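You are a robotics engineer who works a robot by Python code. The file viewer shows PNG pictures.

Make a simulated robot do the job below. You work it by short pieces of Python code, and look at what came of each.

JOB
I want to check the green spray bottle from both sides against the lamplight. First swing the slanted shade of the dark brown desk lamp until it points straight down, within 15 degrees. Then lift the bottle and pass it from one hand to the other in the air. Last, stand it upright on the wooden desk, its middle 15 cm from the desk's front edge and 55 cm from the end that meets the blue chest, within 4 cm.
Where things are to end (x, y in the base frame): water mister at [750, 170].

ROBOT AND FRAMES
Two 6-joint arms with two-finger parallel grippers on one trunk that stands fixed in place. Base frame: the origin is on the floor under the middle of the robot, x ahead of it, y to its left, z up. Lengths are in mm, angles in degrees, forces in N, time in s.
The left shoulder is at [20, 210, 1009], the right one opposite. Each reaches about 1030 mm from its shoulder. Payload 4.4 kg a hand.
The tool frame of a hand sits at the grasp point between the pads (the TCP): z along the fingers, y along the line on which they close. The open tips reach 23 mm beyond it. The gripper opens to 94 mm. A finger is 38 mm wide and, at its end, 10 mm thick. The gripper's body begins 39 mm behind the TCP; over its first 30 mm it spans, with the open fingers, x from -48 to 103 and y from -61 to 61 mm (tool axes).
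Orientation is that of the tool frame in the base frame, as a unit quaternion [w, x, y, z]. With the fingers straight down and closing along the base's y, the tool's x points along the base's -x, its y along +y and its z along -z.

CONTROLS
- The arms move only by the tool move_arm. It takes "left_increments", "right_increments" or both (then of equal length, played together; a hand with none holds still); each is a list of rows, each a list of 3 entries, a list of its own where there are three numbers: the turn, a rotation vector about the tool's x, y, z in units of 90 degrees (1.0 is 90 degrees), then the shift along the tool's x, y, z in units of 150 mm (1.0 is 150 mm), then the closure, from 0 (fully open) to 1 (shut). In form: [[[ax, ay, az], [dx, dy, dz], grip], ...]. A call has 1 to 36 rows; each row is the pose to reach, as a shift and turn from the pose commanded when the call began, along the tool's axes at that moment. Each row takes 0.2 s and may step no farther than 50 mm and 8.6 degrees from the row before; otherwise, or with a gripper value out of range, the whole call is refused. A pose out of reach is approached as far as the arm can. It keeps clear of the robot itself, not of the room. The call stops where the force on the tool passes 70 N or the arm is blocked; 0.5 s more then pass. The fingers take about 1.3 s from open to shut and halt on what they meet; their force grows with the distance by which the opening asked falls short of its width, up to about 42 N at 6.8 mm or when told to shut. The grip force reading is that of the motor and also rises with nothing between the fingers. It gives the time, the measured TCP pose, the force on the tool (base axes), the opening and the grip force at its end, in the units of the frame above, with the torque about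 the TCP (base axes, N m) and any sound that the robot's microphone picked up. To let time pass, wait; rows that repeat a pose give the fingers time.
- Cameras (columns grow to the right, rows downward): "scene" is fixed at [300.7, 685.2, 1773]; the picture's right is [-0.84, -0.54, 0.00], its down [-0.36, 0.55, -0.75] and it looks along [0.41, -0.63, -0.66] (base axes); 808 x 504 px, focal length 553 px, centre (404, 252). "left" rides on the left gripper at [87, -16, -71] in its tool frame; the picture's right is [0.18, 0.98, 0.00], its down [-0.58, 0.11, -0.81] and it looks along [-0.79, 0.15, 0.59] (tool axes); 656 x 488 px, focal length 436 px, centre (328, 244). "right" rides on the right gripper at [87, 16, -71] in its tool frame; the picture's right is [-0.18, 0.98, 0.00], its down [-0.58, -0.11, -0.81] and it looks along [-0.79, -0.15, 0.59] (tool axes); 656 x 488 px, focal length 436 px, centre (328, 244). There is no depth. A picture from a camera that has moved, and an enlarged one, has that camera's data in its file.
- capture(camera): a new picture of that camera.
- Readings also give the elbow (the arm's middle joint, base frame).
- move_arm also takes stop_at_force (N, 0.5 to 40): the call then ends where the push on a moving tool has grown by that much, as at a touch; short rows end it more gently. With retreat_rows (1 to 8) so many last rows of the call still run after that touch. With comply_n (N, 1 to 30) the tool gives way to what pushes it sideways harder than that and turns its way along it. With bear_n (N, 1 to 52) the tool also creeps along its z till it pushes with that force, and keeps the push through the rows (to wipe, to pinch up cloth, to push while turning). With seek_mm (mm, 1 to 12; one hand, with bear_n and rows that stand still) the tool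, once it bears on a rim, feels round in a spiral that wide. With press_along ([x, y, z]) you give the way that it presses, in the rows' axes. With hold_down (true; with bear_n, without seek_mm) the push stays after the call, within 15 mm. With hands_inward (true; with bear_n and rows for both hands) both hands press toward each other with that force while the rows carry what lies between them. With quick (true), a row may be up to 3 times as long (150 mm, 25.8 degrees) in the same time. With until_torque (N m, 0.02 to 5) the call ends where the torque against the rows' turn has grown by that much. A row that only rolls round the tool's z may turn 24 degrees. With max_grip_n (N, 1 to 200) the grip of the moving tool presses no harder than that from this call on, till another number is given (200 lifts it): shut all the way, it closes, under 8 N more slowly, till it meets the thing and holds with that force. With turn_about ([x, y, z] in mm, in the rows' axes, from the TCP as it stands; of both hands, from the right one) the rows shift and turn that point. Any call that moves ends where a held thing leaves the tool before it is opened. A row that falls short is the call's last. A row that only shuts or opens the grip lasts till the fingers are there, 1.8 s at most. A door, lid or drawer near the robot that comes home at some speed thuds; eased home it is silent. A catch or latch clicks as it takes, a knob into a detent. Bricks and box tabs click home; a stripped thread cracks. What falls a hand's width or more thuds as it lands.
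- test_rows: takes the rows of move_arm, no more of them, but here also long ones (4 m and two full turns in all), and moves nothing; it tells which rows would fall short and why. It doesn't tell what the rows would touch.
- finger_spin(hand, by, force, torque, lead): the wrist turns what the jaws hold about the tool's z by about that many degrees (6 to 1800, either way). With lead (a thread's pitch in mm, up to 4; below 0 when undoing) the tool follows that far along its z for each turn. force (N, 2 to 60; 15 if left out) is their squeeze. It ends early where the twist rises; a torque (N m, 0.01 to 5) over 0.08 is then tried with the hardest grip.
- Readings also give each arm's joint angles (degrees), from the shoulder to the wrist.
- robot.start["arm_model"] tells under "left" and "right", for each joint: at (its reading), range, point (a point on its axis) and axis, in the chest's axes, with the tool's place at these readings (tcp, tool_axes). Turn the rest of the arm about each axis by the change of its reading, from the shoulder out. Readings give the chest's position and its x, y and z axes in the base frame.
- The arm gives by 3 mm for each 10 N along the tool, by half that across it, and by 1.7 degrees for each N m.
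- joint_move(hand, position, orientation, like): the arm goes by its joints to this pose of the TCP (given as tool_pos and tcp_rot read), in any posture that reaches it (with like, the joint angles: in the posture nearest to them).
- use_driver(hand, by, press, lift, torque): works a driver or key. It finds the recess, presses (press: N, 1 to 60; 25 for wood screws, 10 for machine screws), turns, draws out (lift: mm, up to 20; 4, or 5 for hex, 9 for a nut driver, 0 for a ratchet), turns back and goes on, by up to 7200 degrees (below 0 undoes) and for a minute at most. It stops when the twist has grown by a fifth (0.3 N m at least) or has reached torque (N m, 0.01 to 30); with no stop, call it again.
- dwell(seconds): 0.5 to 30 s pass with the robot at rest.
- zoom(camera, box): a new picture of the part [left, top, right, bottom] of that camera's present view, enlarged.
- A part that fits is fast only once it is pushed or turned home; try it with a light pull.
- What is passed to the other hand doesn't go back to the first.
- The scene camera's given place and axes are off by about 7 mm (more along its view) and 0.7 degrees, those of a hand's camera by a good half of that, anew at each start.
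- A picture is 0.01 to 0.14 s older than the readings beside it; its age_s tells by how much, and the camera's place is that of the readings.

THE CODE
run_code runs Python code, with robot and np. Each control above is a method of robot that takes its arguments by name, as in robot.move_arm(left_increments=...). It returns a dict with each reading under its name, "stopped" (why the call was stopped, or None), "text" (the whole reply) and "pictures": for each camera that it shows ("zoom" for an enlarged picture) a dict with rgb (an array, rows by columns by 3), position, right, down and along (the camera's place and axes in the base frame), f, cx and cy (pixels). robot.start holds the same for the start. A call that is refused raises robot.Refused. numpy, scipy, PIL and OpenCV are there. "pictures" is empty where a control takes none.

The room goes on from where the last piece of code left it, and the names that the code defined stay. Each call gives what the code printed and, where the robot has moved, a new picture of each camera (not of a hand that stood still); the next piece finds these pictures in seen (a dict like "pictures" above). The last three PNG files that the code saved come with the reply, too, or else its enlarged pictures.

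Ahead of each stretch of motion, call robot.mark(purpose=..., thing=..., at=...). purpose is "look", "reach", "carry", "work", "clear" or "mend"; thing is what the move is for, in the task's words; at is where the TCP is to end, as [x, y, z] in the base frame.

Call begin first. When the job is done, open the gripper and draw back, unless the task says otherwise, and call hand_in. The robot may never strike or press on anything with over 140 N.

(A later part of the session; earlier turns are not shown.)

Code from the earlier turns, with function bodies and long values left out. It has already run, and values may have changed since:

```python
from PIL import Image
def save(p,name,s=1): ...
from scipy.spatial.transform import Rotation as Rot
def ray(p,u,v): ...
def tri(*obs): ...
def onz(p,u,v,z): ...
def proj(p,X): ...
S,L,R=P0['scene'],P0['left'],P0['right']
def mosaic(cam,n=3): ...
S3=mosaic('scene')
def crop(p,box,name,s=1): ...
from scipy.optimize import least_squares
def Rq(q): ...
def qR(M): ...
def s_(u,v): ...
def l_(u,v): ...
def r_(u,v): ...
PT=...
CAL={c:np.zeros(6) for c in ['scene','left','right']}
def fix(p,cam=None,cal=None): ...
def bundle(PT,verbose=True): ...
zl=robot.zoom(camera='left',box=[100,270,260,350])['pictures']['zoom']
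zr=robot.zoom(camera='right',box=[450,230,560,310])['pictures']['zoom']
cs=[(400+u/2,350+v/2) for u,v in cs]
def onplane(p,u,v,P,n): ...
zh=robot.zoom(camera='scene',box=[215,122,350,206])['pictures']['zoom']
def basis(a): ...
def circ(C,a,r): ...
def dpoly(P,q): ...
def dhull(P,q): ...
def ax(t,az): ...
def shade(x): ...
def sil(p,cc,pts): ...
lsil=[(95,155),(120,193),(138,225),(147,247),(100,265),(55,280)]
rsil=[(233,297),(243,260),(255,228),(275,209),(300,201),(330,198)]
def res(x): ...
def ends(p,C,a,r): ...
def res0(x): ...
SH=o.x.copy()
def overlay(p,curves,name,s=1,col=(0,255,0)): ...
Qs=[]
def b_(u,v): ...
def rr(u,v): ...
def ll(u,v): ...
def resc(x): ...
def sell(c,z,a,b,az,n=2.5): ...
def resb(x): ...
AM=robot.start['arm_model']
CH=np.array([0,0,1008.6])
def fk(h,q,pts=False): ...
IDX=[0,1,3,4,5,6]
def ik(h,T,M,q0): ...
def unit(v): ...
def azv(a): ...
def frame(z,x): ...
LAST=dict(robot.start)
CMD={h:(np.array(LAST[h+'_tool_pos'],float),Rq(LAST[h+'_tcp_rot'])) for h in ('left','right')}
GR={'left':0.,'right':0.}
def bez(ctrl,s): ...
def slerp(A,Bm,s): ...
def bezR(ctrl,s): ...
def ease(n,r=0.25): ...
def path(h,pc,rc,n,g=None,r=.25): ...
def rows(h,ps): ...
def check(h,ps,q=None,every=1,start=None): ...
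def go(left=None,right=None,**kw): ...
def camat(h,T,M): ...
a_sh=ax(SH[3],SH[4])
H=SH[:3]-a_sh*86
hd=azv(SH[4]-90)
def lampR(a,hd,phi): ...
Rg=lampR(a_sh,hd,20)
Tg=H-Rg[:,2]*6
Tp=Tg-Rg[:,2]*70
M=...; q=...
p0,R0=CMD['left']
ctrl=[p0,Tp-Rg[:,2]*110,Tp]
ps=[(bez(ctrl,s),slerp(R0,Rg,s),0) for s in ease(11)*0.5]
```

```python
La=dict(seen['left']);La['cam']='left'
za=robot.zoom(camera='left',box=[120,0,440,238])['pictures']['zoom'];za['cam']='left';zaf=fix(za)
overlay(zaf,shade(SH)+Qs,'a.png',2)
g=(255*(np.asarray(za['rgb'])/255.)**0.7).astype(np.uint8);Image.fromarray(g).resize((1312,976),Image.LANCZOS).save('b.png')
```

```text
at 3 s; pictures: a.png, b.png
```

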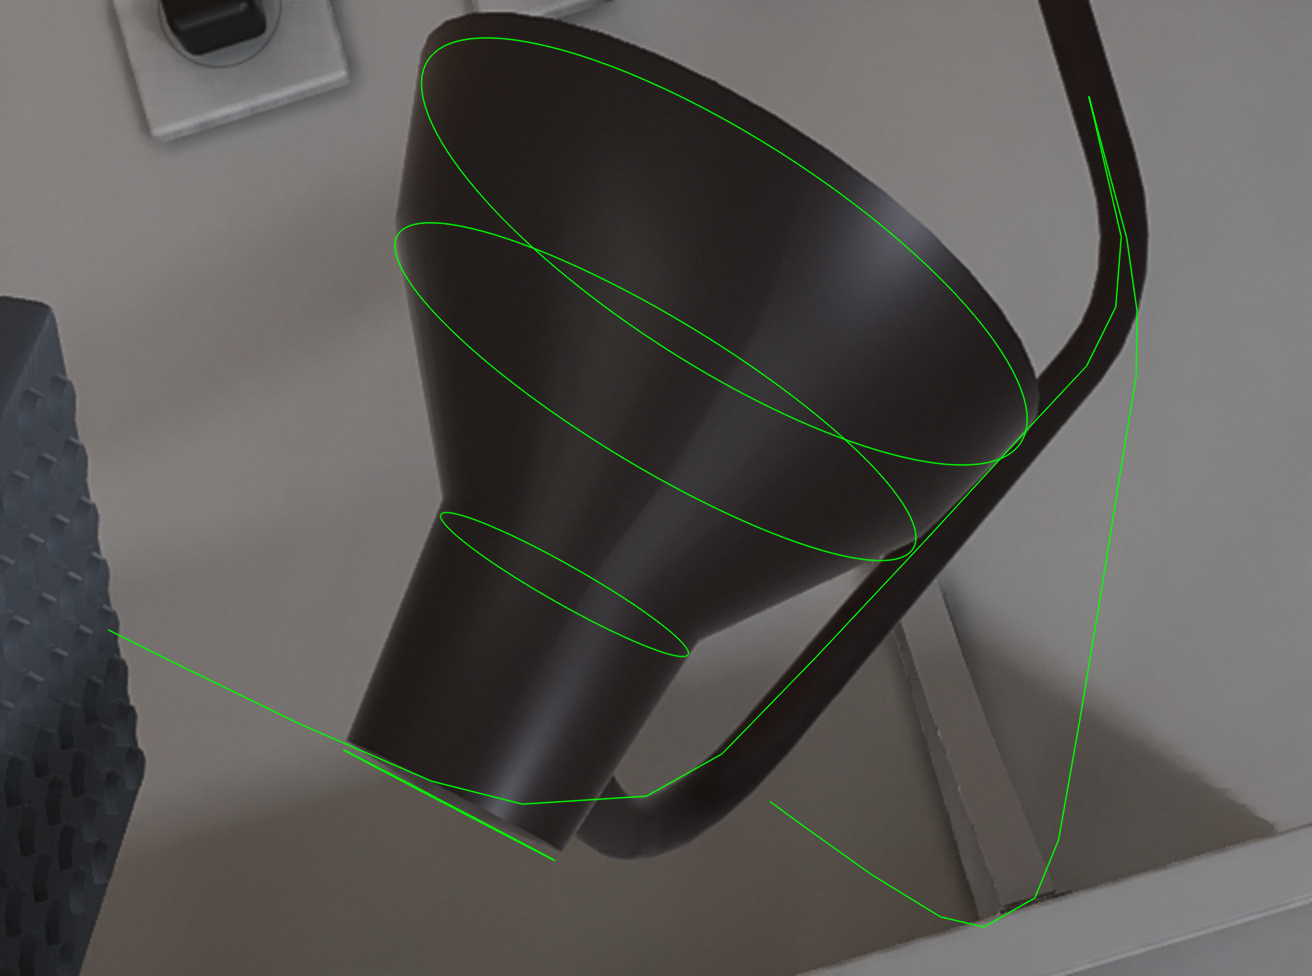

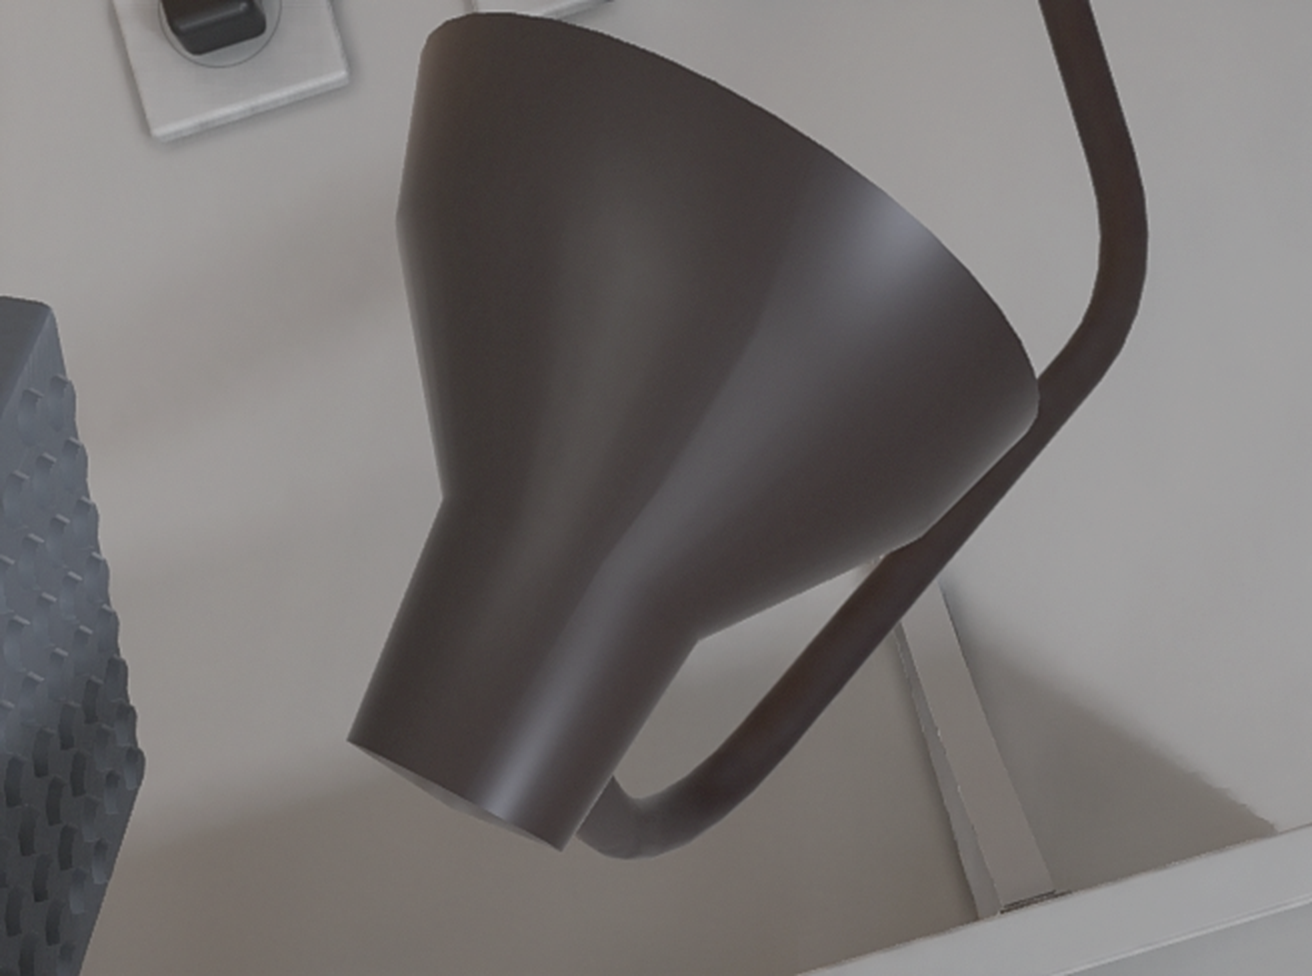

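```python
za['sig']=2
PT['so5'].append((za,155/2,139/2));PT['so3'].append((za,348/2,79/2))
X,ZD=bundle(PT,False);print(CAL,ZD)
for n in('so5','so3'):print(tri(*[(fix(p),u,v) for p,u,v in PT[n]]))
Sf,zhf,zaf,zlf,zrf=fix(S3),fix(zh),fix(za),fix(zl),fix(zr)
asil=np.array([(421,55),(440,25),(490,12),(600,31),(700,76),(800,135),(900,208),(1000,313),(1038,400),(408,140),(397,215),(420,360),(443,497),(395,617),(630,745),(699,640),(800,594)])/2
def resA(x):
    C=x[:3];a=ax(x[3],x[4]);cc=shade(x)
    return np.concatenate([res0(x),sil(zaf,cc,asil),(ends(zaf,C-a*x[11],a,x[8])-np.array([(346,740),(561,851)])/2).ravel(),np.array(sil(zlf,cc,lsil))*.3,np.array(sil(zrf,cc,rsil))*.2])
o=least_squares(resA,SH);print(o.x,o.cost,o.fun[-12:]);SH=o.x.copy()
# pole
pa=np.array([(1065,0),(1095,100),(1120,190),(1123,260),(1110,325),(1075,375),(950,520),(850,635),(770,735),(720,790),(670,820),(630,827),(595,805),(540,760)])/2
pad=np.concatenate([np.linspace(a,b,60) for a,b in zip(pa[:-1],pa[1:])])
for u,v in cs:
    e=np.array([tri((Sf,u,v),(zaf,*w))[1][0] for w in pad]);
    idx=[i for i in range(len(e)) if e[i]==e[max(0,i-40):i+40].min()]
    print((u,v),[(tri((Sf,u,v),(zaf,*pad[i]))[0].round(),float(e[i])) for i in (idx[0],idx[-1])])
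a_sh=ax(SH[3],SH[4]);hd=azv(SH[4]-90)
def resH(x):
    c=SH[:3]-a_sh*x[0]+hd*x[1];c0=circ(c,hd,x[2]);c1=circ(c-hd*15,hd,x[2])
    P=proj(zhf,np.vstack([c0,c1]))
    return [dhull(P,np.array(q)/2) for q in [(738,178),(800,186),(715,200),(700,240),(699,285),(707,320),(722,340),(752,345)]]
o=least_squares(resH,[86,35,12]);print(o.x,o.fun);HB=o.x
H=SH[:3]-a_sh*HB[0];print(H,H+hd*HB[1])
overlay(zhf,shade(SH)+[circ(H+hd*HB[1],hd,HB[2]),circ(H+hd*20,hd,HB[2]),H],'a.png',2)
overlay(zaf,shade(SH)+[circ(H+hd*HB[1],hd,HB[2]),H],'b.png',2)
```

```text
{'scene': array([ 2.69, -3.29,  2.36, -0.77, -0.1 ,  0.22]), 'left': array([ 2.48, -2.06,  7.3 ,  0.04, -0.04, -0.15]), 'right': array([-1.34,  1.62, -2.45,  0.05,  0.13,  0.6 ])} 744.7309716387763
(array([1334.87,   75.12,  915.15]), [0.1, 0.2, 0.2])
(array([1312.89,  156.05,  914.88]), [0.9, 1.5, 0.2, 0.7])
[ 885.31  156.23 1218.99   43.71  104.71   59.75   50.08   23.66   20.17   26.16   61.25  104.12] 140.43799034743728 [-0.62 -0.65 -0.97 -1.53 -2.6  -1.97  1.94  1.7   1.74  1.95  1.61  1.42]
(466.0, 797.5) [(array([1050.,  327., 1109.]), 0.1), (array([1107.,  223., 1163.]), 124.3)]
(448.5, 740.0) [(array([1050.,  324., 1151.]), 0.0), (array([1150.,  212., 1162.]), 108.1)]
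(451.5, 705.0) [(array([1050.,  315., 1171.]), 0.1), (array([1164.,  204., 1165.]), 97.1)]
(467.5, 670.0) [(array([1048.,  299., 1187.]), 0.0), (array([1165.,  194., 1171.]), 85.3)]
(500.0, 626.0) [(array([1043.,  275., 1204.]), 0.0), (array([1154.,  180., 1184.]), 70.0)]
(550.0, 557.5) [(array([1036.,  236., 1230.]), 0.0), (array([1130.,  159., 1205.]), 46.5)]
(600.0, 490.0) [(array([1028.,  198., 1257.]), 0.1), (array([1101.,  141., 1229.]), 24.1)]
(640.0, 437.5) [(array([1021.,  168., 1278.]), 0.0), (array([1074.,  128., 1249.]), 7.3)]
(670.0, 412.5) [(array([1014.,  149., 1288.]), 0.0), (array([1049.,  122., 1263.]), 0.0)]
(715.0, 399.0) [(array([ 996.,  130., 1292.]), 0.2), (array([ 996.,  130., 1292.]), 0.2)]
(745.0, 401.0) [(array([ 975.,  126., 1295.]), 0.3), (array([ 975.,  126., 1295.]), 0.3)]
(785.0, 412.5) [(array([ 940.,  130., 1301.]), 0.0), (array([ 956.,  116., 1289.]), 0.0)]
(820.0, 425.0) [(array([ 912.,  132., 1303.]), 0.0), (array([ 938.,  107., 1283.]), 0.6)]
(836.0, 431.0) [(array([ 899.,  132., 1304.]), 0.0), (array([ 927.,  107., 1284.]), 2.1)]
[85.69 32.07 11.63] [ 0.04 -0.26  0.39  0.54 -0.58 -0.58  0.47 -0.05]
[ 900.35   98.95 1280.93] [ 931.37  107.1  1280.93]
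at 3 s; pictures: a.png, b.png
```

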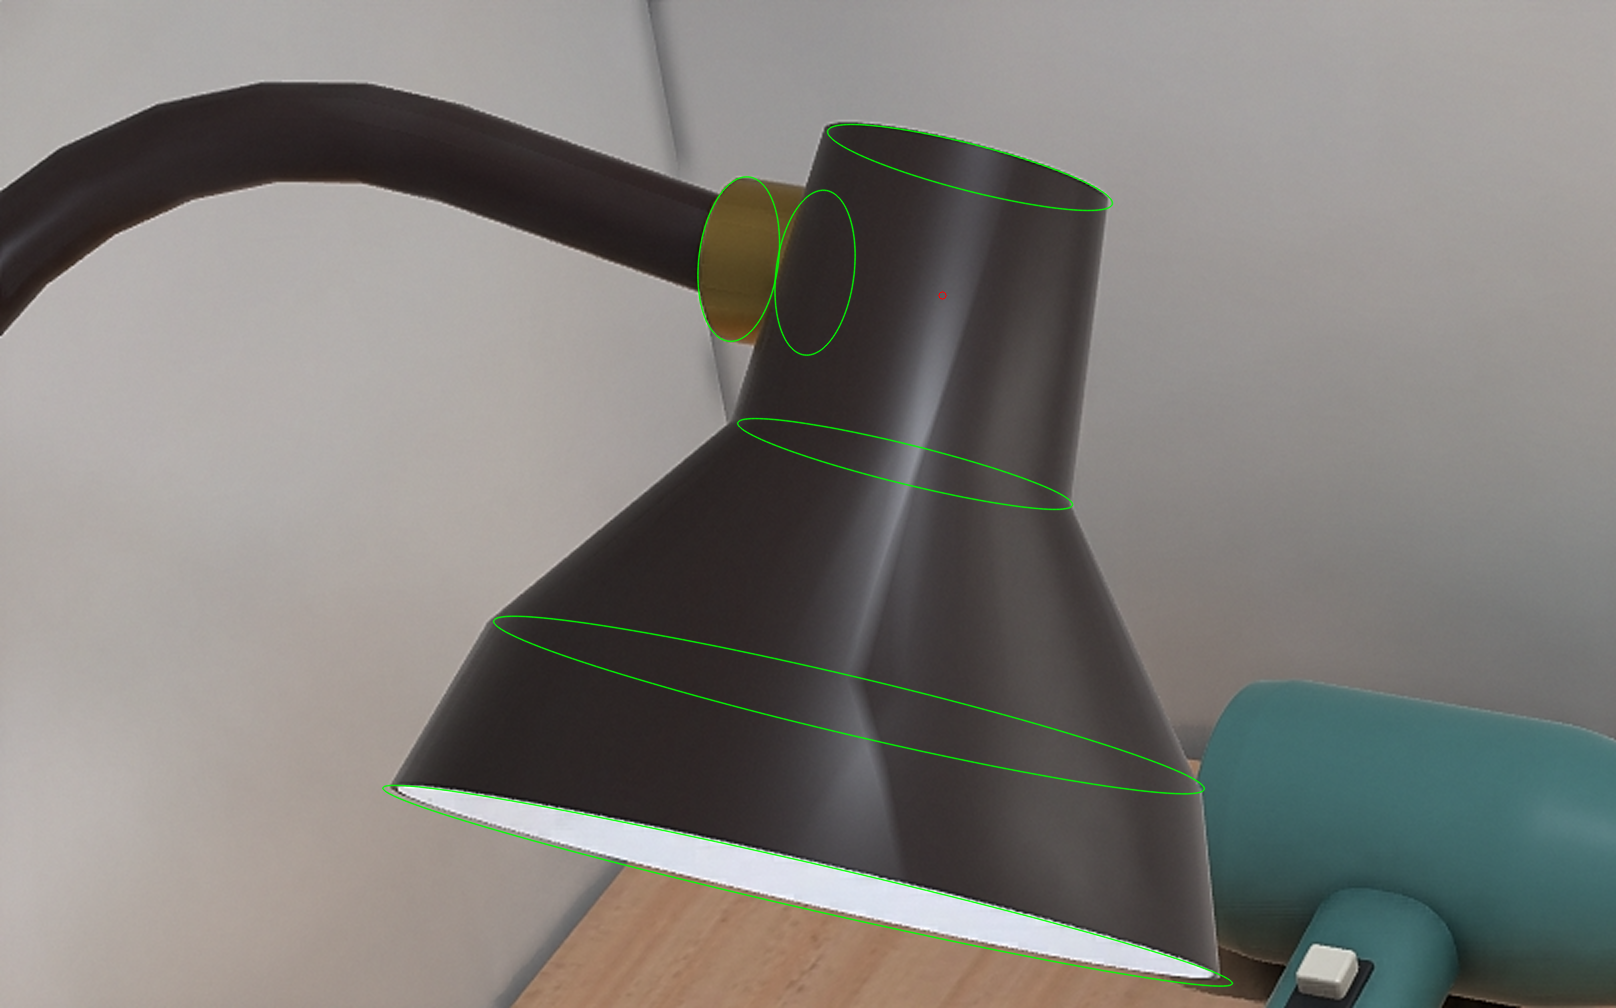

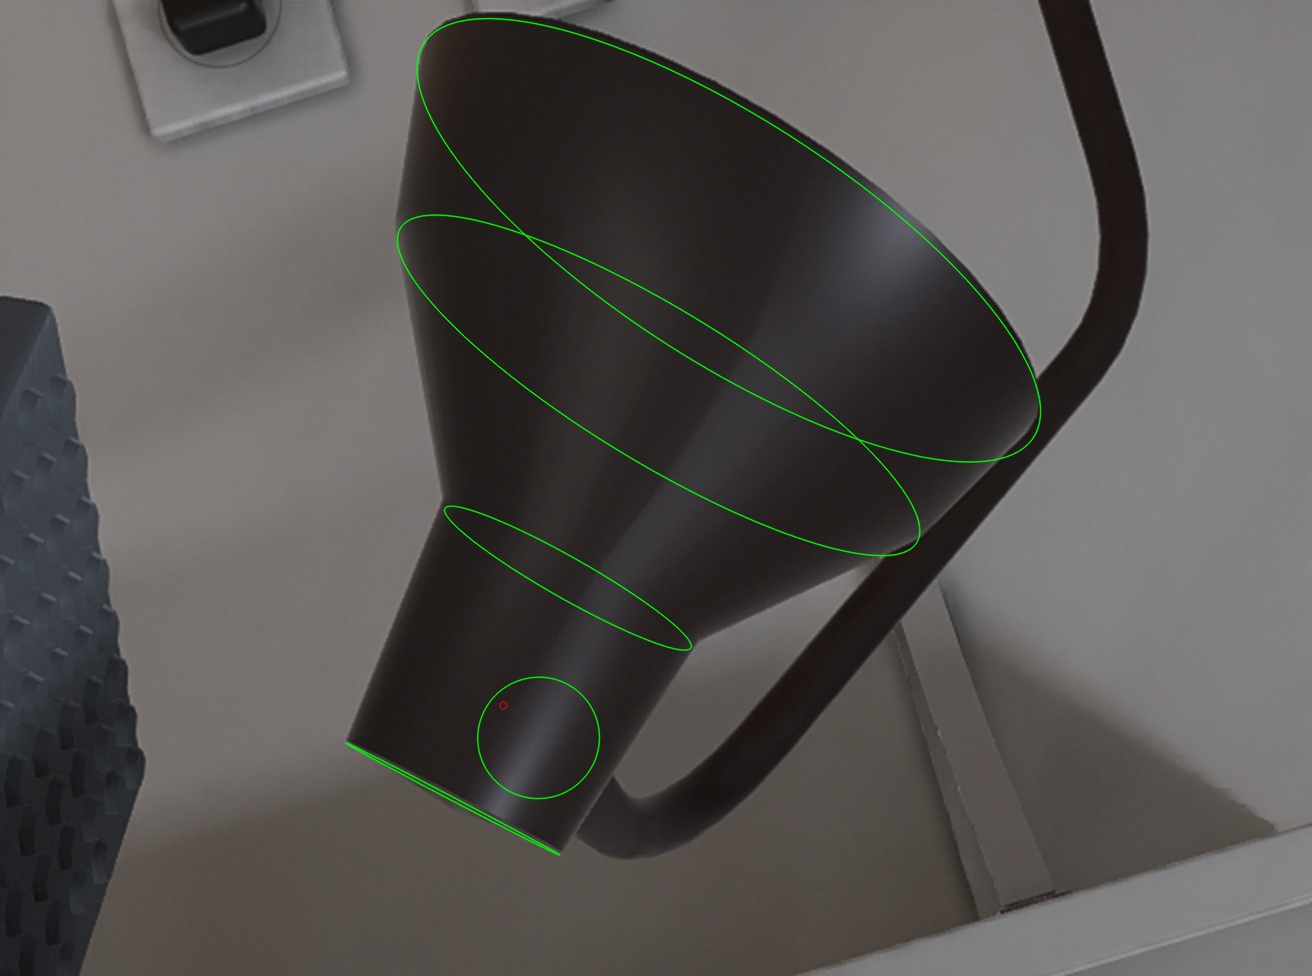

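```python
zg=robot.zoom(camera='scene',box=[330,0,610,175])['pictures']['zoom'];zg['cam']='scene'
zsh=robot.zoom(camera='left',box=[180,130,490,360])['pictures']['zoom'];zsh['cam']='left'
POSE1=(np.array(LAST['left_tool_pos']),Rq(LAST['left_tcp_rot']),np.array(LAST['left_joint angles']))
POSE0=(np.array(robot.start['left_tool_pos']),Rq(robot.start['left_tcp_rot']),np.array(robot.start['left_joint angles']))
save(zg,'a.png',2);save(zsh,'b.png',2);crop(S3,(0,0,2000,900),'c.png')
```

```text
at 3 s; pictures: a.png, b.png, c.png
```

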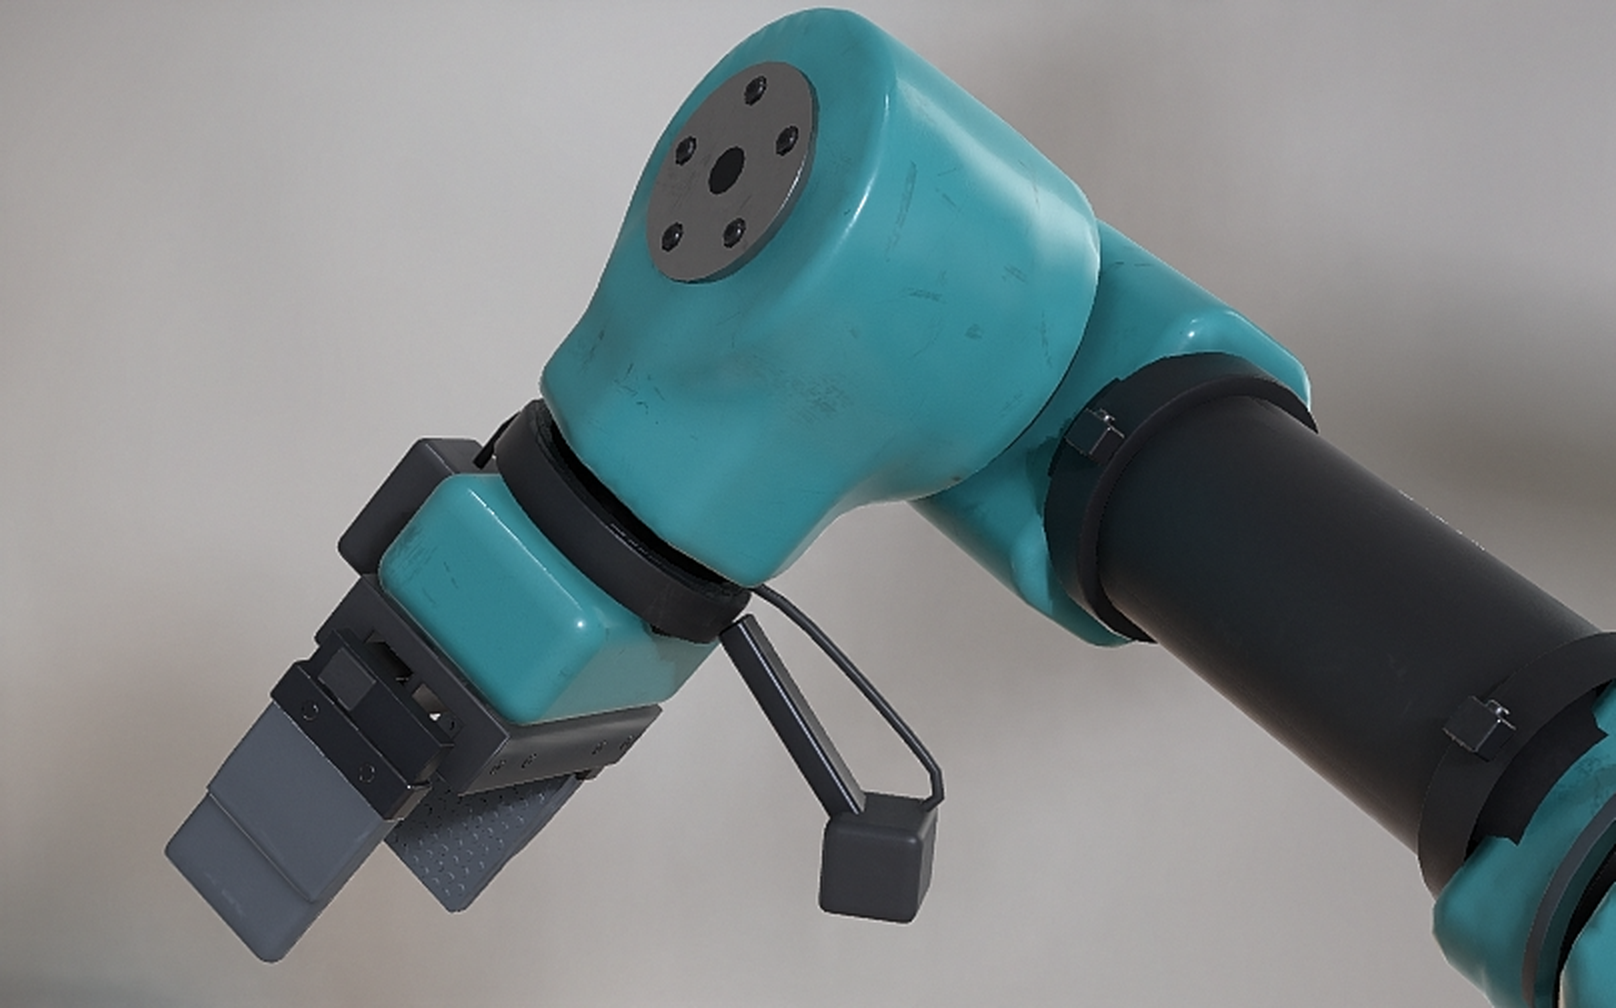

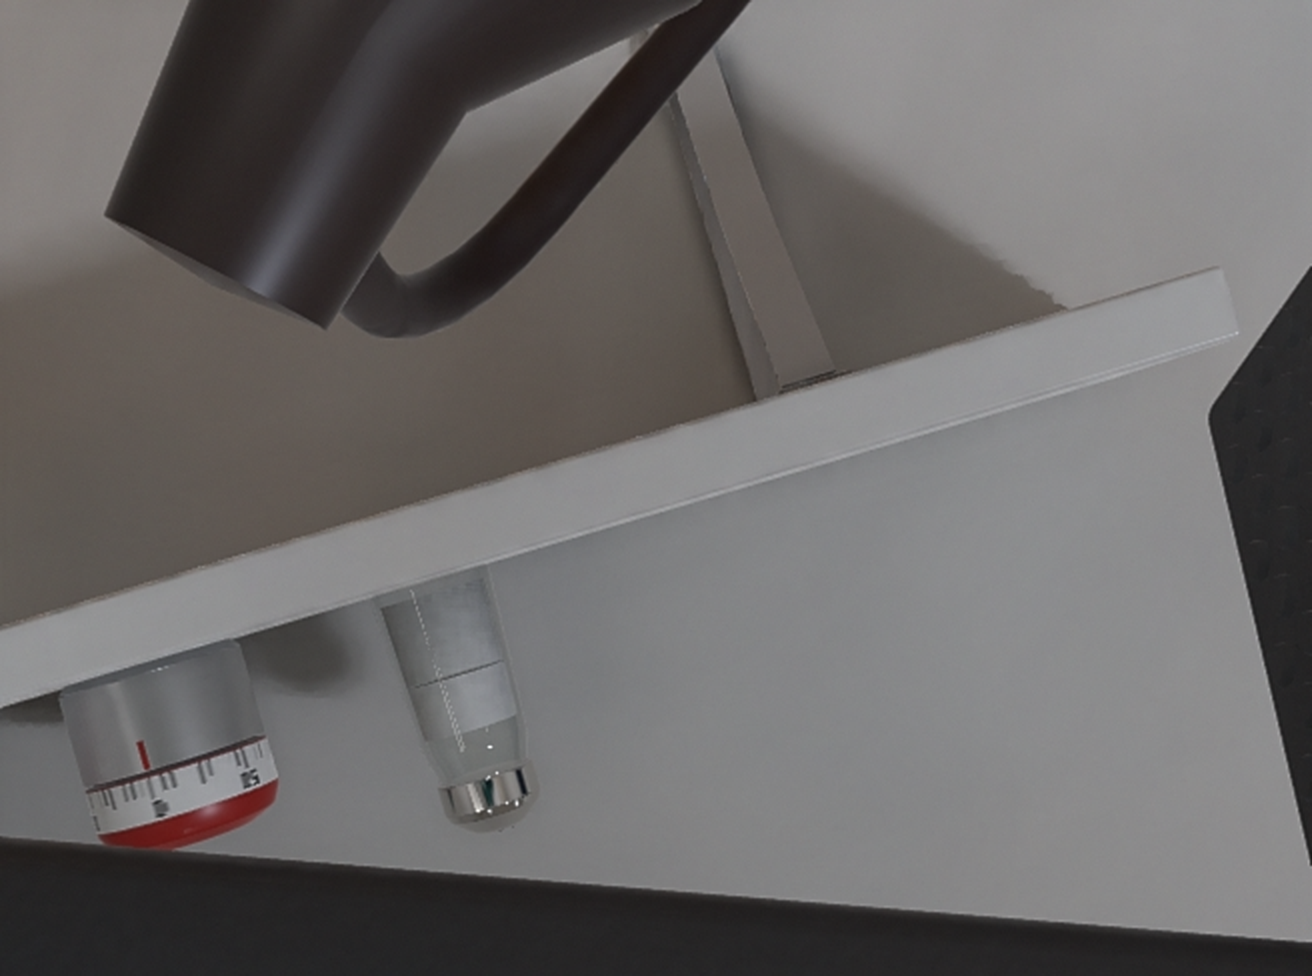

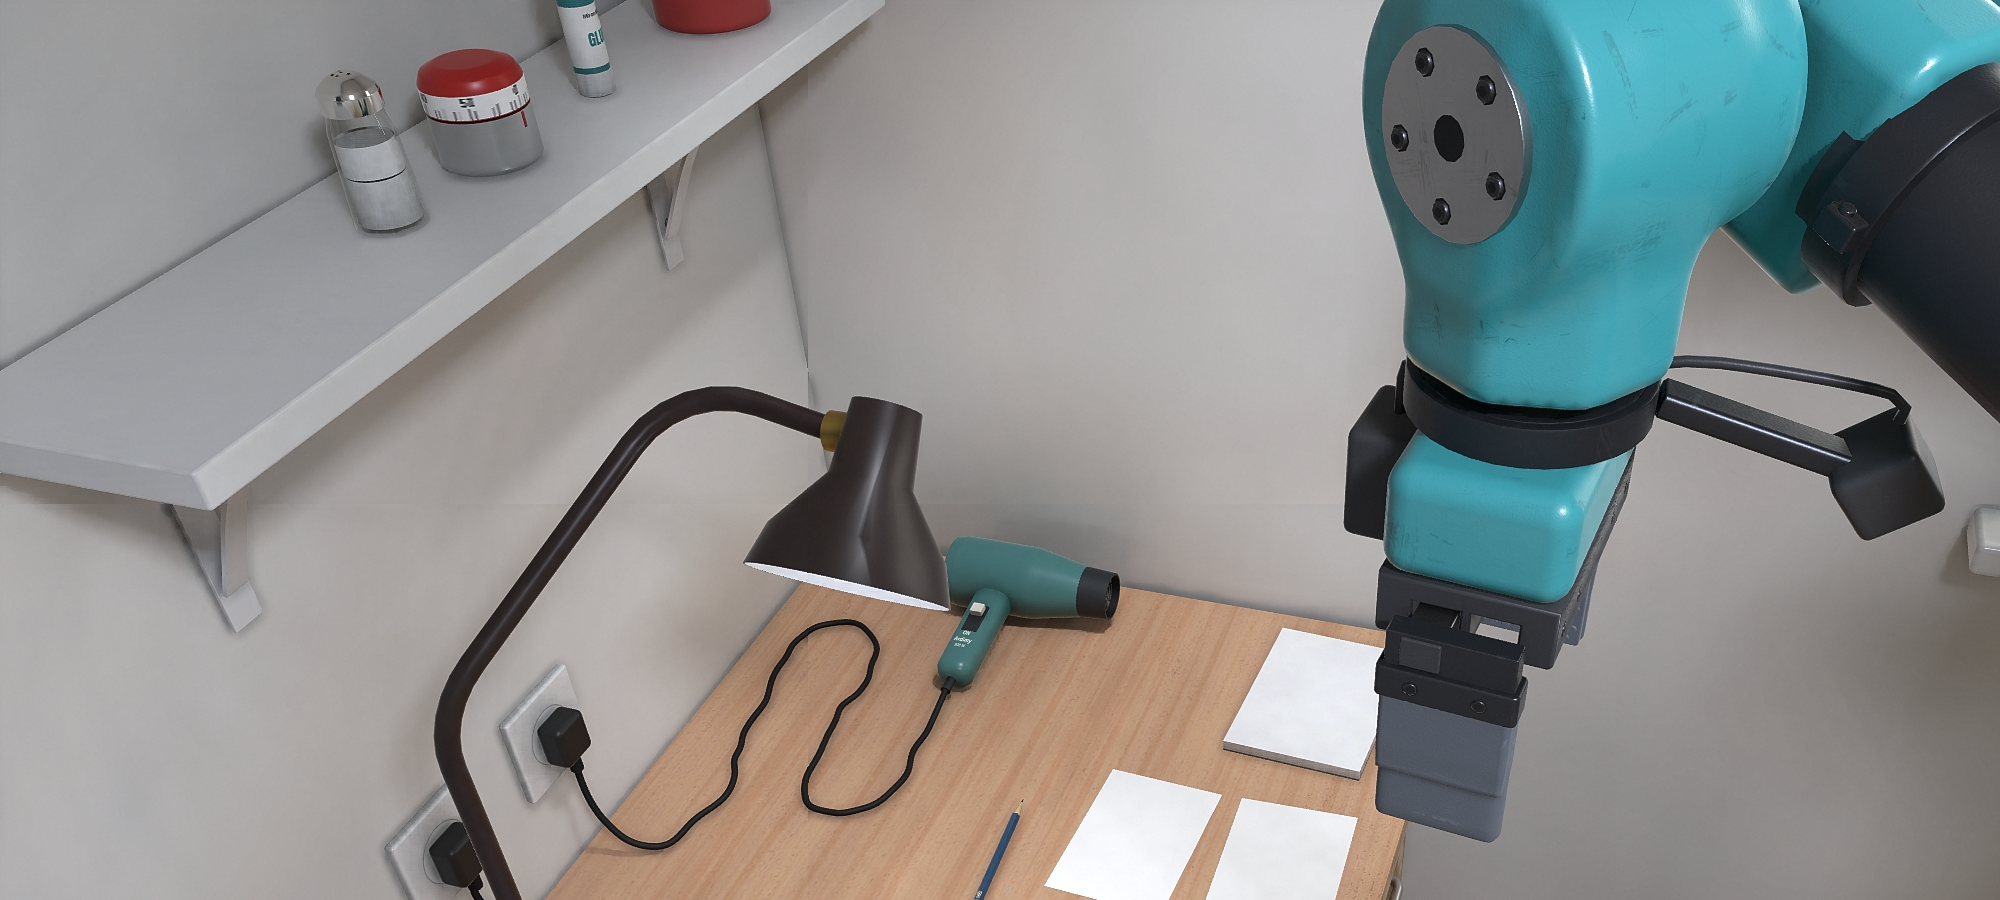

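```python
zsh['sig']=2
PT['shelf1']=[(S3,193,474),(zsh,1238/2,333/2)];PT['shelf2']=[(S3,212,511),(zsh,1220/2,268/2)];PT['timer']=[(S3,524.5,119),(zsh,143/2,755/2)]
L['cam']='left';R['cam']='right';S['cam']='scene'
def disc(P,d):
    T,M,q=P;j=np.radians(q[6]);a0=np.array(AM['left']['tool_axes'])@np.array(AM['left']['axis'][5])
    a=Rot.from_rotvec([0,0,np.radians(q[6]-31.45)]).apply(a0)
    return T+M@(np.array([0,0,-177.])+a*d)
print(disc(POSE1,50)-disc(POSE1,0))
EXTRA=[]
def bundle2(verbose=True):
    global SH,ZD,GP
    names=list(PT);X0=np.array([tri(*[(fix(p),u,v) for p,u,v in PT[n]])[0] for n in names])
    cams=['scene','left','right']
    sig={'scene':np.array([5,5,8,.5,.5,.5]),'left':np.array([2.5,2.5,4,.28,.28,.28]),'right':np.array([2.5,2.5,4,.28,.28,.28])}
    def res(x,parts=False):
        global zhf
        cal={c:x[6*i:6*i+6] for i,c in enumerate(cams)};zd=x[18];sh=x[19:31];g=x[31:39];dp=x[39:48].reshape(3,3);X=x[48:].reshape(-1,3)
        cache={}
        def F(p):
            if id(p) not in cache:
                q=fix(p,cal=cal)
                if p['cam']=='right' and np.allclose(p['position'],R['position'],atol=2): q['position']=q['position']+dp[2]
                elif p['cam']=='left' and np.allclose(p['position'],L['position'],atol=2): q['position']=q['position']+dp[0]
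                elif p['cam']=='left' and np.allclose(p['position'],za['position'],atol=2): q['position']=q['position']+dp[1]
                cache[id(p)]=q
            return cache[id(p)]
        r={'prior':np.concatenate([cal[c]/sig[c] for c in cams]+[dp.ravel()/1.2])};t=[]
        for n,Xi in zip(names,X):
            for p,u,v in PT[n]: t.append((proj(F(p),Xi)-[u,v])/(p['f']/1000*p.get('sig',1)))
            if n.startswith('d_'): t.append([(Xi[2]-zd)/0.5])
        r['pts']=np.concatenate(t)
        zhf=F(zh);cc=shade(sh);a=ax(sh[3],sh[4])
        r['shade']=np.concatenate([res0(sh),sil(F(za),cc,asil),(ends(F(za),sh[:3]-a*sh[11],a,sh[8])-np.array([(346,740),(561,851)])/2).ravel(),np.array(sil(F(zl),cc,lsil))*.4,np.array(sil(F(zr),cc,rsil))*.3])
        fs=np.array([[-g[0],g[1],g[2]],[g[0],g[1],g[2]]]);pl=np.array([[g[3],y,g[6]] for y in(-g[4],-g[5],g[5],g[4])])
        W=lambda P,k,Y:P[0]+dp[k]+Y@P[1].T
        PR=(np.array(robot.start['right_tool_pos']),Rq(robot.start['right_tcp_rot']))
        r['hand']=np.concatenate([(proj(F(S3),W(POSE0,0,fs))-[(1410,689),(1479,707)]).ravel()/1.5,(proj(F(zg),W(POSE1,1,fs))-np.array([(309,710),(367,773)])/2).ravel(),
            (proj(F(S3),disc(POSE0,g[7])+dp[0])-(1448,138))/2,(proj(F(zg),disc(POSE1,g[7])+dp[1])-(363.5,85))/1.5,
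            (proj(F(zg),W(POSE1,1,pl))-np.array([(626,742),(598,748),(528,762),(497,767)])/2).ravel(),
            (proj(F(L),W(POSE0,0,pl))-[(30,387),(191,397),(523,417),(641,423)]).ravel()/2,(proj(F(R),W(PR,2,pl))-[(77,366),(172,357),(433,334),(556,323)]).ravel()/2])
        return r if parts else np.concatenate(list(r.values()))
    x0=np.concatenate([CAL[c] for c in cams]+[[ZD],SH,GP,np.zeros(9),X0.ravel()])
    o=least_squares(res,x0,loss='soft_l1',f_scale=2,max_nfev=25,x_scale='jac')
    for i,c in enumerate(cams): CAL[c]=o.x[6*i:6*i+6]
    ZD=o.x[18];SH=o.x[19:31];GP=o.x[31:39];r=res(o.x,True)
    print(CAL,ZD);print(SH,GP,o.x[39:48]);print({k:np.sqrt(np.mean(v**2)).round(2) for k,v in r.items()});print(r['hand'])
    return dict(zip(names,o.x[48:].reshape(-1,3)))
GP=np.array([10,60,-30,27,45,25,-48,45.])
X=bundle2();print(X['gr1'],X['gr2'])
```

```text
[23.13 32.79 29.84]
{'scene': array([ 9.28, -0.49,  7.89, -0.62, -0.37,  0.25]), 'left': array([ 0.77, -3.07,  9.67, -0.01, -0.07, -0.2 ]), 'right': array([-0.72,  3.44, -4.77,  0.09,  0.04,  0.49])} 745.6616372074262
[ 883.31  153.97 1218.55   43.71  105.09   58.14   49.94   23.67   19.94   25.43   60.5   103.29] [ 10.17  61.   -31.33  26.6   38.71  21.2  -47.84  39.35] [-1.47  0.17  0.52  1.11 -0.22 -0.51  0.52  0.39  0.08]
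{'prior': np.float64(0.95), 'pts': np.float64(0.58), 'shade': np.float64(0.52), 'hand': np.float64(0.4)}
[ 0.03 -0.05  0.24 -0.11 -0.07 -0.06 -0.37 -0.08  0.41  0.28 -0.09 -0.58 -0.08 -0.1   0.38 -0.64  0.39 -1.28  0.45 -0.98 -0.1  -0.35  0.37 -0.5   0.36 -0.55
 -0.15 -0.05 -0.21 -0.53 -0.09 -0.11  0.09  0.19  0.05  0.42]
[686.5  253.74 974.59] [691.73 187.96 968.61]
at 3 s; pictures: none, as the robot has not moved
```

```python
Sf,zhf,zaf=fix(S3),fix(zh),fix(za)
a_sh=ax(SH[3],SH[4]);hd=azv(SH[4]-90)
o=least_squares(resH,HB);HB=o.x;H=SH[:3]-a_sh*HB[0];print(HB,H)
SH0=SH.copy()
Rg=lampR(a_sh,hd,20);Tg=H-Rg[:,2]*5-a_sh*1.5
ps=path('left',[Tg-Rg[:,2]*125,Tg-Rg[:,2]*70,Tg],[Rg,Rg,Rg],16,g=0.22,r=.3)
check('left',ps)
# clearance of the fingers and palm from the shade along the way
Pn=np.vstack([circ(SH[:3]-a_sh*h,a_sh,np.interp(h,[0,*SH[9:12]],SH[5:9])) for h in np.linspace(0,SH[11],30)])
def boxd(P,lo,hi): return np.linalg.norm(np.maximum(0,np.maximum(lo-P,P-hi)),axis=1).min()
def clear(P,p,M,g):
    Q=(P-p)@M;w=47*(1-g)
    return np.array([boxd(Q,np.array(a),np.array(b)) for a,b in [([-19,w,-39],[19,w+14,23]),([-19,-w-14,-39],[19,-w,23]),([-28,-52,-100],[28,52,-39]),([70,-35,-100],[112,35,-55]),([-48,-25,-100],[-28,25,-55])]]).round()
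for p in ps[5:]: print(clear(Pn,*p))
```

```text
[84.82 31.26 11.57] [ 898.56   97.38 1279.86]
0 [ 696.   88. 1348.] [-34.  34.  69. -54.  78.  38.] 0.0 37.0 elb [ 264.  183. 1408.] wr [ 606.   21. 1485.]
1 [ 704.   83. 1345.] [-34.  34.  70. -58.  76.  39.] 0.0 39.0 elb [ 267.  181. 1407.] wr [ 608.   14. 1476.]
2 [ 716.   77. 1340.] [-33.  35.  72. -63.  73.  41.] 0.0 41.9 elb [ 272.  178. 1404.] wr [ 611.    3. 1461.]
3 [ 733.   70. 1334.] [-33.  36.  74. -70.  70.  44.] 0.0 45.1 elb [ 279.  175. 1398.] wr [ 616.   -9. 1442.]
4 [ 753.   63. 1327.] [-32.  38.  75. -78.  67.  47.] 0.0 48.2 elb [ 290.  172. 1390.] wr [ 626.  -19. 1419.]
5 [ 772.   59. 1320.] [-30.  39.  75. -85.  65.  50.] 0.0 50.5 elb [ 303.  170. 1381.] wr [ 637.  -24. 1398.]
6 [ 791.   58. 1314.] [-29.  41.  74. -91.  63.  52.] 0.0 52.2 elb [ 315.  168. 1371.] wr [ 650.  -26. 1380.]
7 [ 808.   59. 1309.] [-28.  43.  73. -95.  61.  53.] 0.0 53.7 elb [ 327.  167. 1361.] wr [ 663.  -26. 1366.]
8 [ 824.   62. 1303.] [-26.  44.  71. -98.  60.  54.] 0.0 54.9 elb [ 339.  166. 1350.] wr [ 677.  -22. 1355.]
9 [ 839.   67. 1299.] [ -25.   46.   69. -100.   59.   54.] 0.0 56.2 elb [ 350.  165. 1340.] wr [ 691.  -17. 1346.]
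10 [ 855.   73. 1294.] [ -24.   48.   66. -101.   58.   53.] 0.0 57.4 elb [ 361.  164. 1328.] wr [ 705.  -11. 1339.]
11 [ 869.   80. 1290.] [ -23.   49.   63. -101.   56.   52.] 0.0 58.6 elb [ 371.  163. 1317.] wr [ 719.   -4. 1334.]
12 [ 880.   86. 1286.] [ -22.   51.   61. -100.   55.   51.] 0.0 58.9 elb [ 379.  162. 1307.] wr [ 730.    2. 1330.]
13 [ 888.   90. 1284.] [ -22.   52.   59. -100.   55.   50.] 0.0 56.8 elb [ 385.  161. 1300.] wr [ 738.    7. 1328.]
14 [ 893.   93. 1283.] [ -21.   52.   57. -100.   54.   49.] 0.0 55.5 elb [ 388.  160. 1295.] wr [ 743.    9. 1326.]
15 [ 895.   94. 1282.] [ -21.   53.   57. -100.   54.   49.] 0.0 55.0 elb [ 390.  160. 1294.] wr [ 745.   10. 1326.]
max step 22.1 6.5
[101.  91. 146. 176. 161.]
[ 83.  75. 131. 155. 147.]
[ 67.  61. 115. 136. 131.]
[ 52.  48.  99. 117. 116.]
[ 38.  36.  83.  99. 100.]
[26. 25. 66. 81. 84.]
[19. 19. 50. 64. 68.]
[15. 15. 37. 51. 56.]
[13. 13. 27. 42. 47.]
[13. 13. 21. 36. 42.]
[13. 13. 19. 34. 40.]
at 3 s; pictures: none, as the robot has not moved
```

```python
robot.mark(purpose='reach',thing='shade of the dark brown desk lamp',at=Tg.tolist())
r=go(left=ps)
Lb=dict(robot.capture(camera='left')['pictures']['left']);Lb['cam']='left'
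overlay(fix(Lb),shade(SH)+[H],'a.png',2)
zq=robot.zoom(camera='scene',box=[200,80,420,217])['pictures']['zoom'];zq['cam']='scene'
overlay(fix(zq),shade(SH)+[H],'b.png',2)
```

```text
left aim [ 894.61   94.02 1282.18] err [-1.31 -0.92  0.72] [-0.17 -0.03  0.  ]
None
t: 6.2
left_tool_pos: [893.3, 93.1, 1282.9]
left_tcp_rot: [0.488, 0.111, 0.782, 0.371]
left_wrist_force: [-0.3, 0.2, 0.7]
left_torque: [-0.01, 0.0, 0.05]
left_gripper_width: 72.4
left_gripper_force: 0.0
left_joint angles: [-21.4, 52.6, 0.0, 57.3, -99.5, 54.3, 48.7]
left_elbow: [387.8, 162.1, 1297.2]
right_tool_pos: [431.1, -124.3, 1452.6]
right_tcp_rot: [0.0, -0.084, 0.996, 0.0]
right_wrist_force: [1.1, -0.6, -0.1]
right_torque: [0.01, 0.02, 0.02]
right_gripper_width: 94.0
right_gripper_force: 0.1
right_joint angles: [-43.2, 12.4, 0.0, 70.6, -15.5, 110.4, 29.8]
right_elbow: [119.7, -272.3, 1460.6]
left joints allow a turn about the tool's z of: [220.0, -120.0]
chest position: [-0.0, 0.4, 1008.4]
chest axes: [[1.0, 0.0, 0.0], [0.0, 1.0, 0.0], [0.0, 0.0, 1.0]]
at 6 s; pictures: scene, left, a.png, b.png
```

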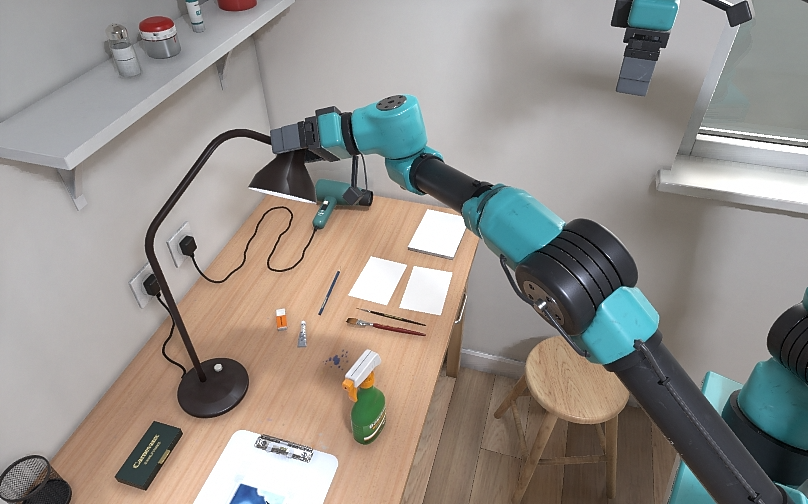

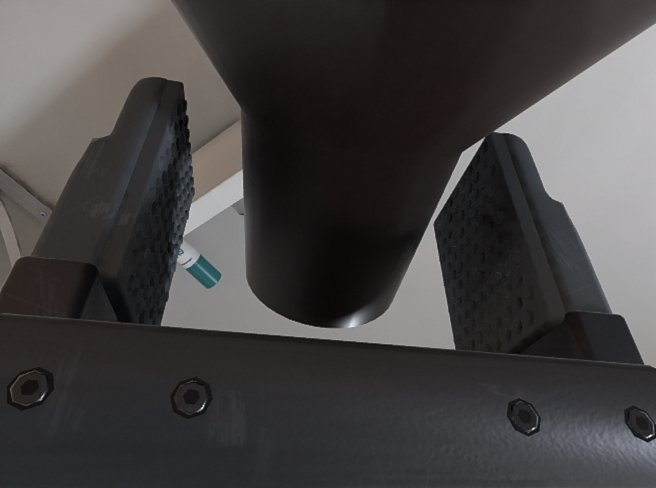

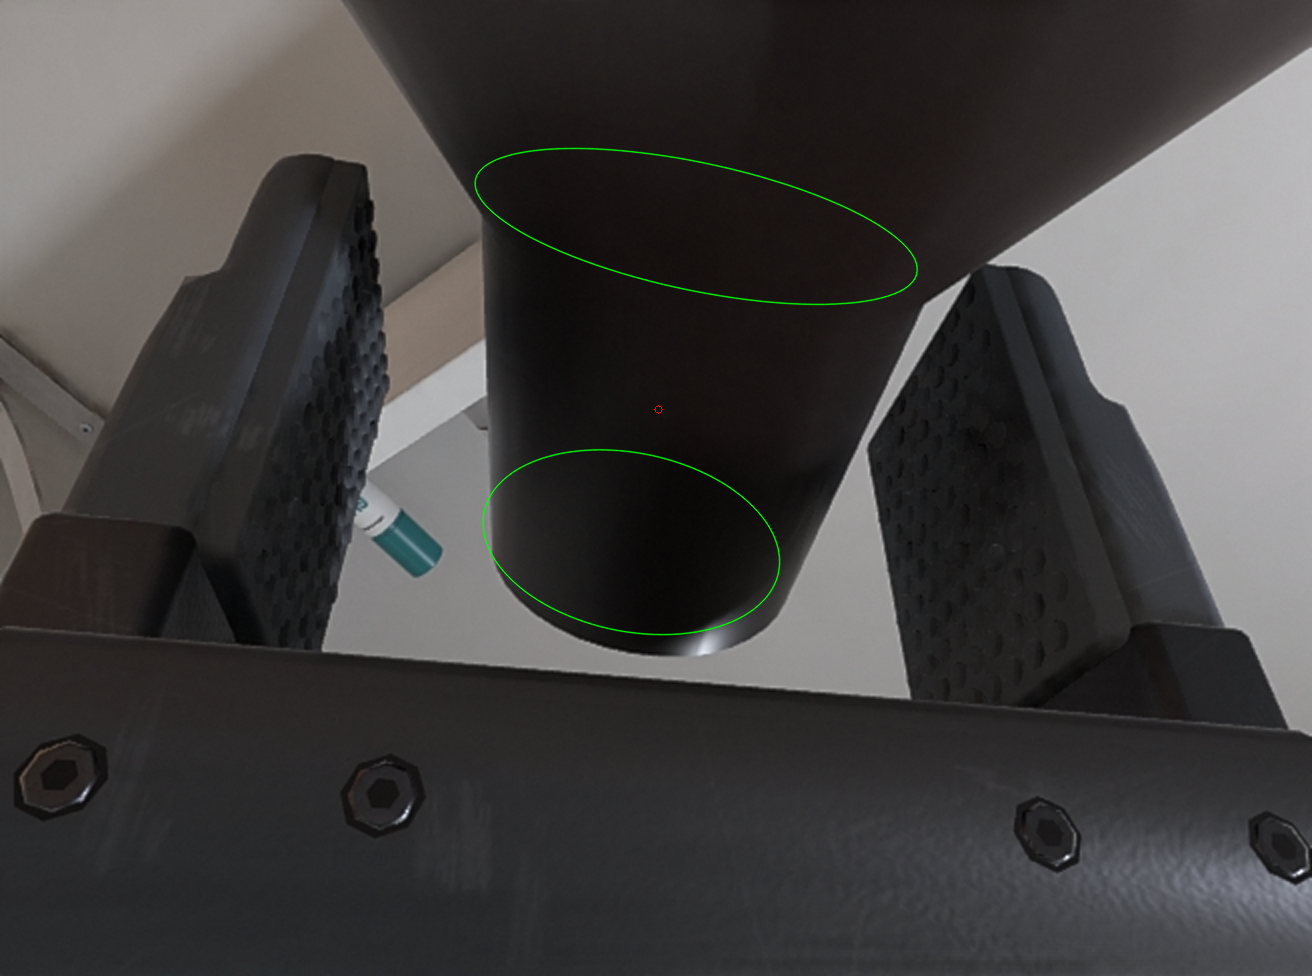

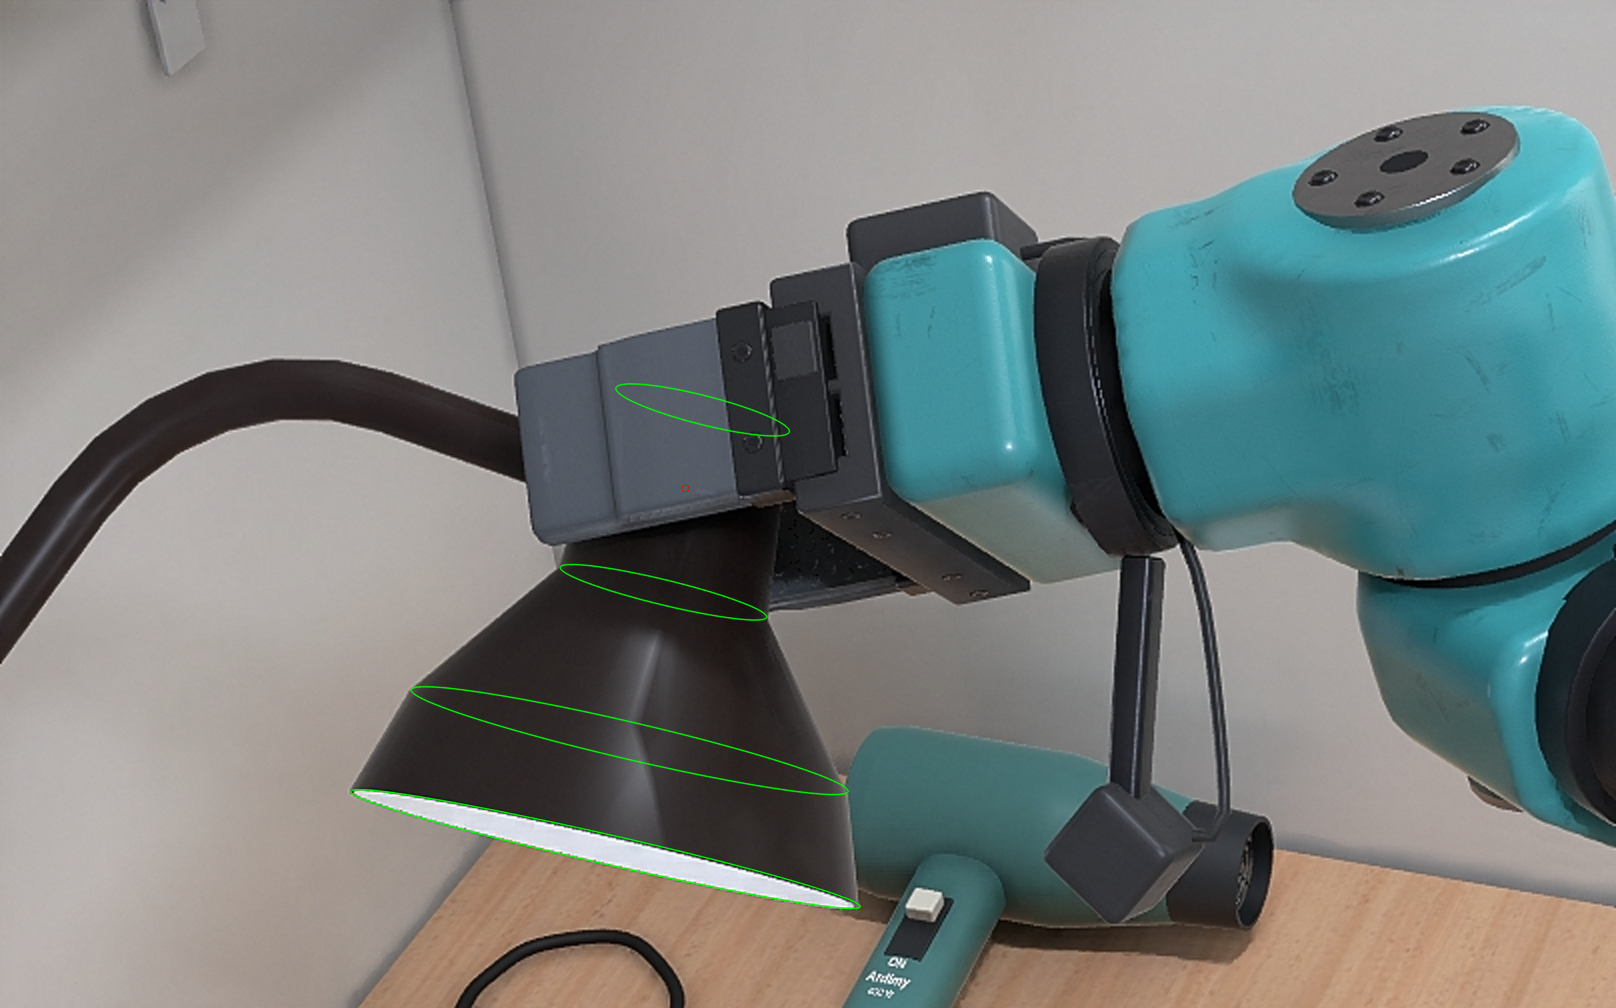

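```python
Lbf=fix(Lb);zqf=fix(zq)
Tm,Mm=np.array(LAST['left_tool_pos']),Rq(LAST['left_tcp_rot'])
bs=np.array([(483,217),(486,330),(490,480),(494,565),(520,605),(580,641),(660,656),(730,647),(775,615),(830,505),(880,395),(924,303),(343,0),(410,105),(1100,187),(1300,55)])/2
def resT(d):
    s=SH.copy();s[:3]+=d[:3];s[3:5]+=d[3:5];return np.concatenate([sil(Lbf,shade(s),bs),d[:3]/3,d[3:]/.7])
o=least_squares(resT,np.zeros(5));print(o.x,o.fun,'in tool',o.x[:3]@Mm)
print('hinge in tool (left cam)',(H+o.x[:3]-Tm)@Mm,' (model)',(H-Tm)@Mm)
g=GP;fs=np.array([[-g[0],g[1]-10.9,g[2]],[g[0],g[1]-10.9,g[2]]]+[[g[3],y,g[6]] for y in(-g[4],-g[5],g[5],g[4])])
print(proj(zqf,Tm+fs@Mm.T)*2-[(741,351),(752,442),(979,594),(952,577),(881,535),(851,516)], proj(zqf,disc((Tm,Mm,LAST['left_joint angles']),g[7]))*2-(1404,161))
print('cam in tool',(Lbf['position']-Tm)@Mm, proj(zqf,Lbf['position'])*2,proj(zqf,Lb['position'])*2)
print(proj(Lbf,Tm+np.array([[19,-36.2,23],[-19,-36.2,23],[19,36.2,23],[-19,36.2,23]])@Mm.T)*2)
```

```text
[-0.74 -0.89  1.72 -0.32 -0.84] [-0.26 -0.44 -0.68  0.1   0.94  0.73 -0.22 -0.1  -0.81  0.47  0.16 -0.14 -0.41  0.34 -0.18 -0.3  -0.25 -0.3   0.57 -0.46 -1.2 ] in tool [-1.27  0.7  -1.48]
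hinge in tool (left cam) [0.46 0.61 5.75]  (model) [ 1.74 -0.09  7.23]
[[ 4.6  -5.  ]
 [ 4.56 -4.36]
 [ 4.09 -7.86]
 [ 4.39 -7.04]
 [ 6.55 -6.77]
 [ 6.23 -6.14]] [ 6.91 -6.01]
cam in tool [ 80.98 -14.89 -63.55] [1039.83  784.1 ] [1079.52  803.99]
[[369.77 161.35]
 [389.61 389.36]
 [973.67 259.63]
 [859.84 448.68]]
at 6 s; pictures: none, as the robot has not moved
```

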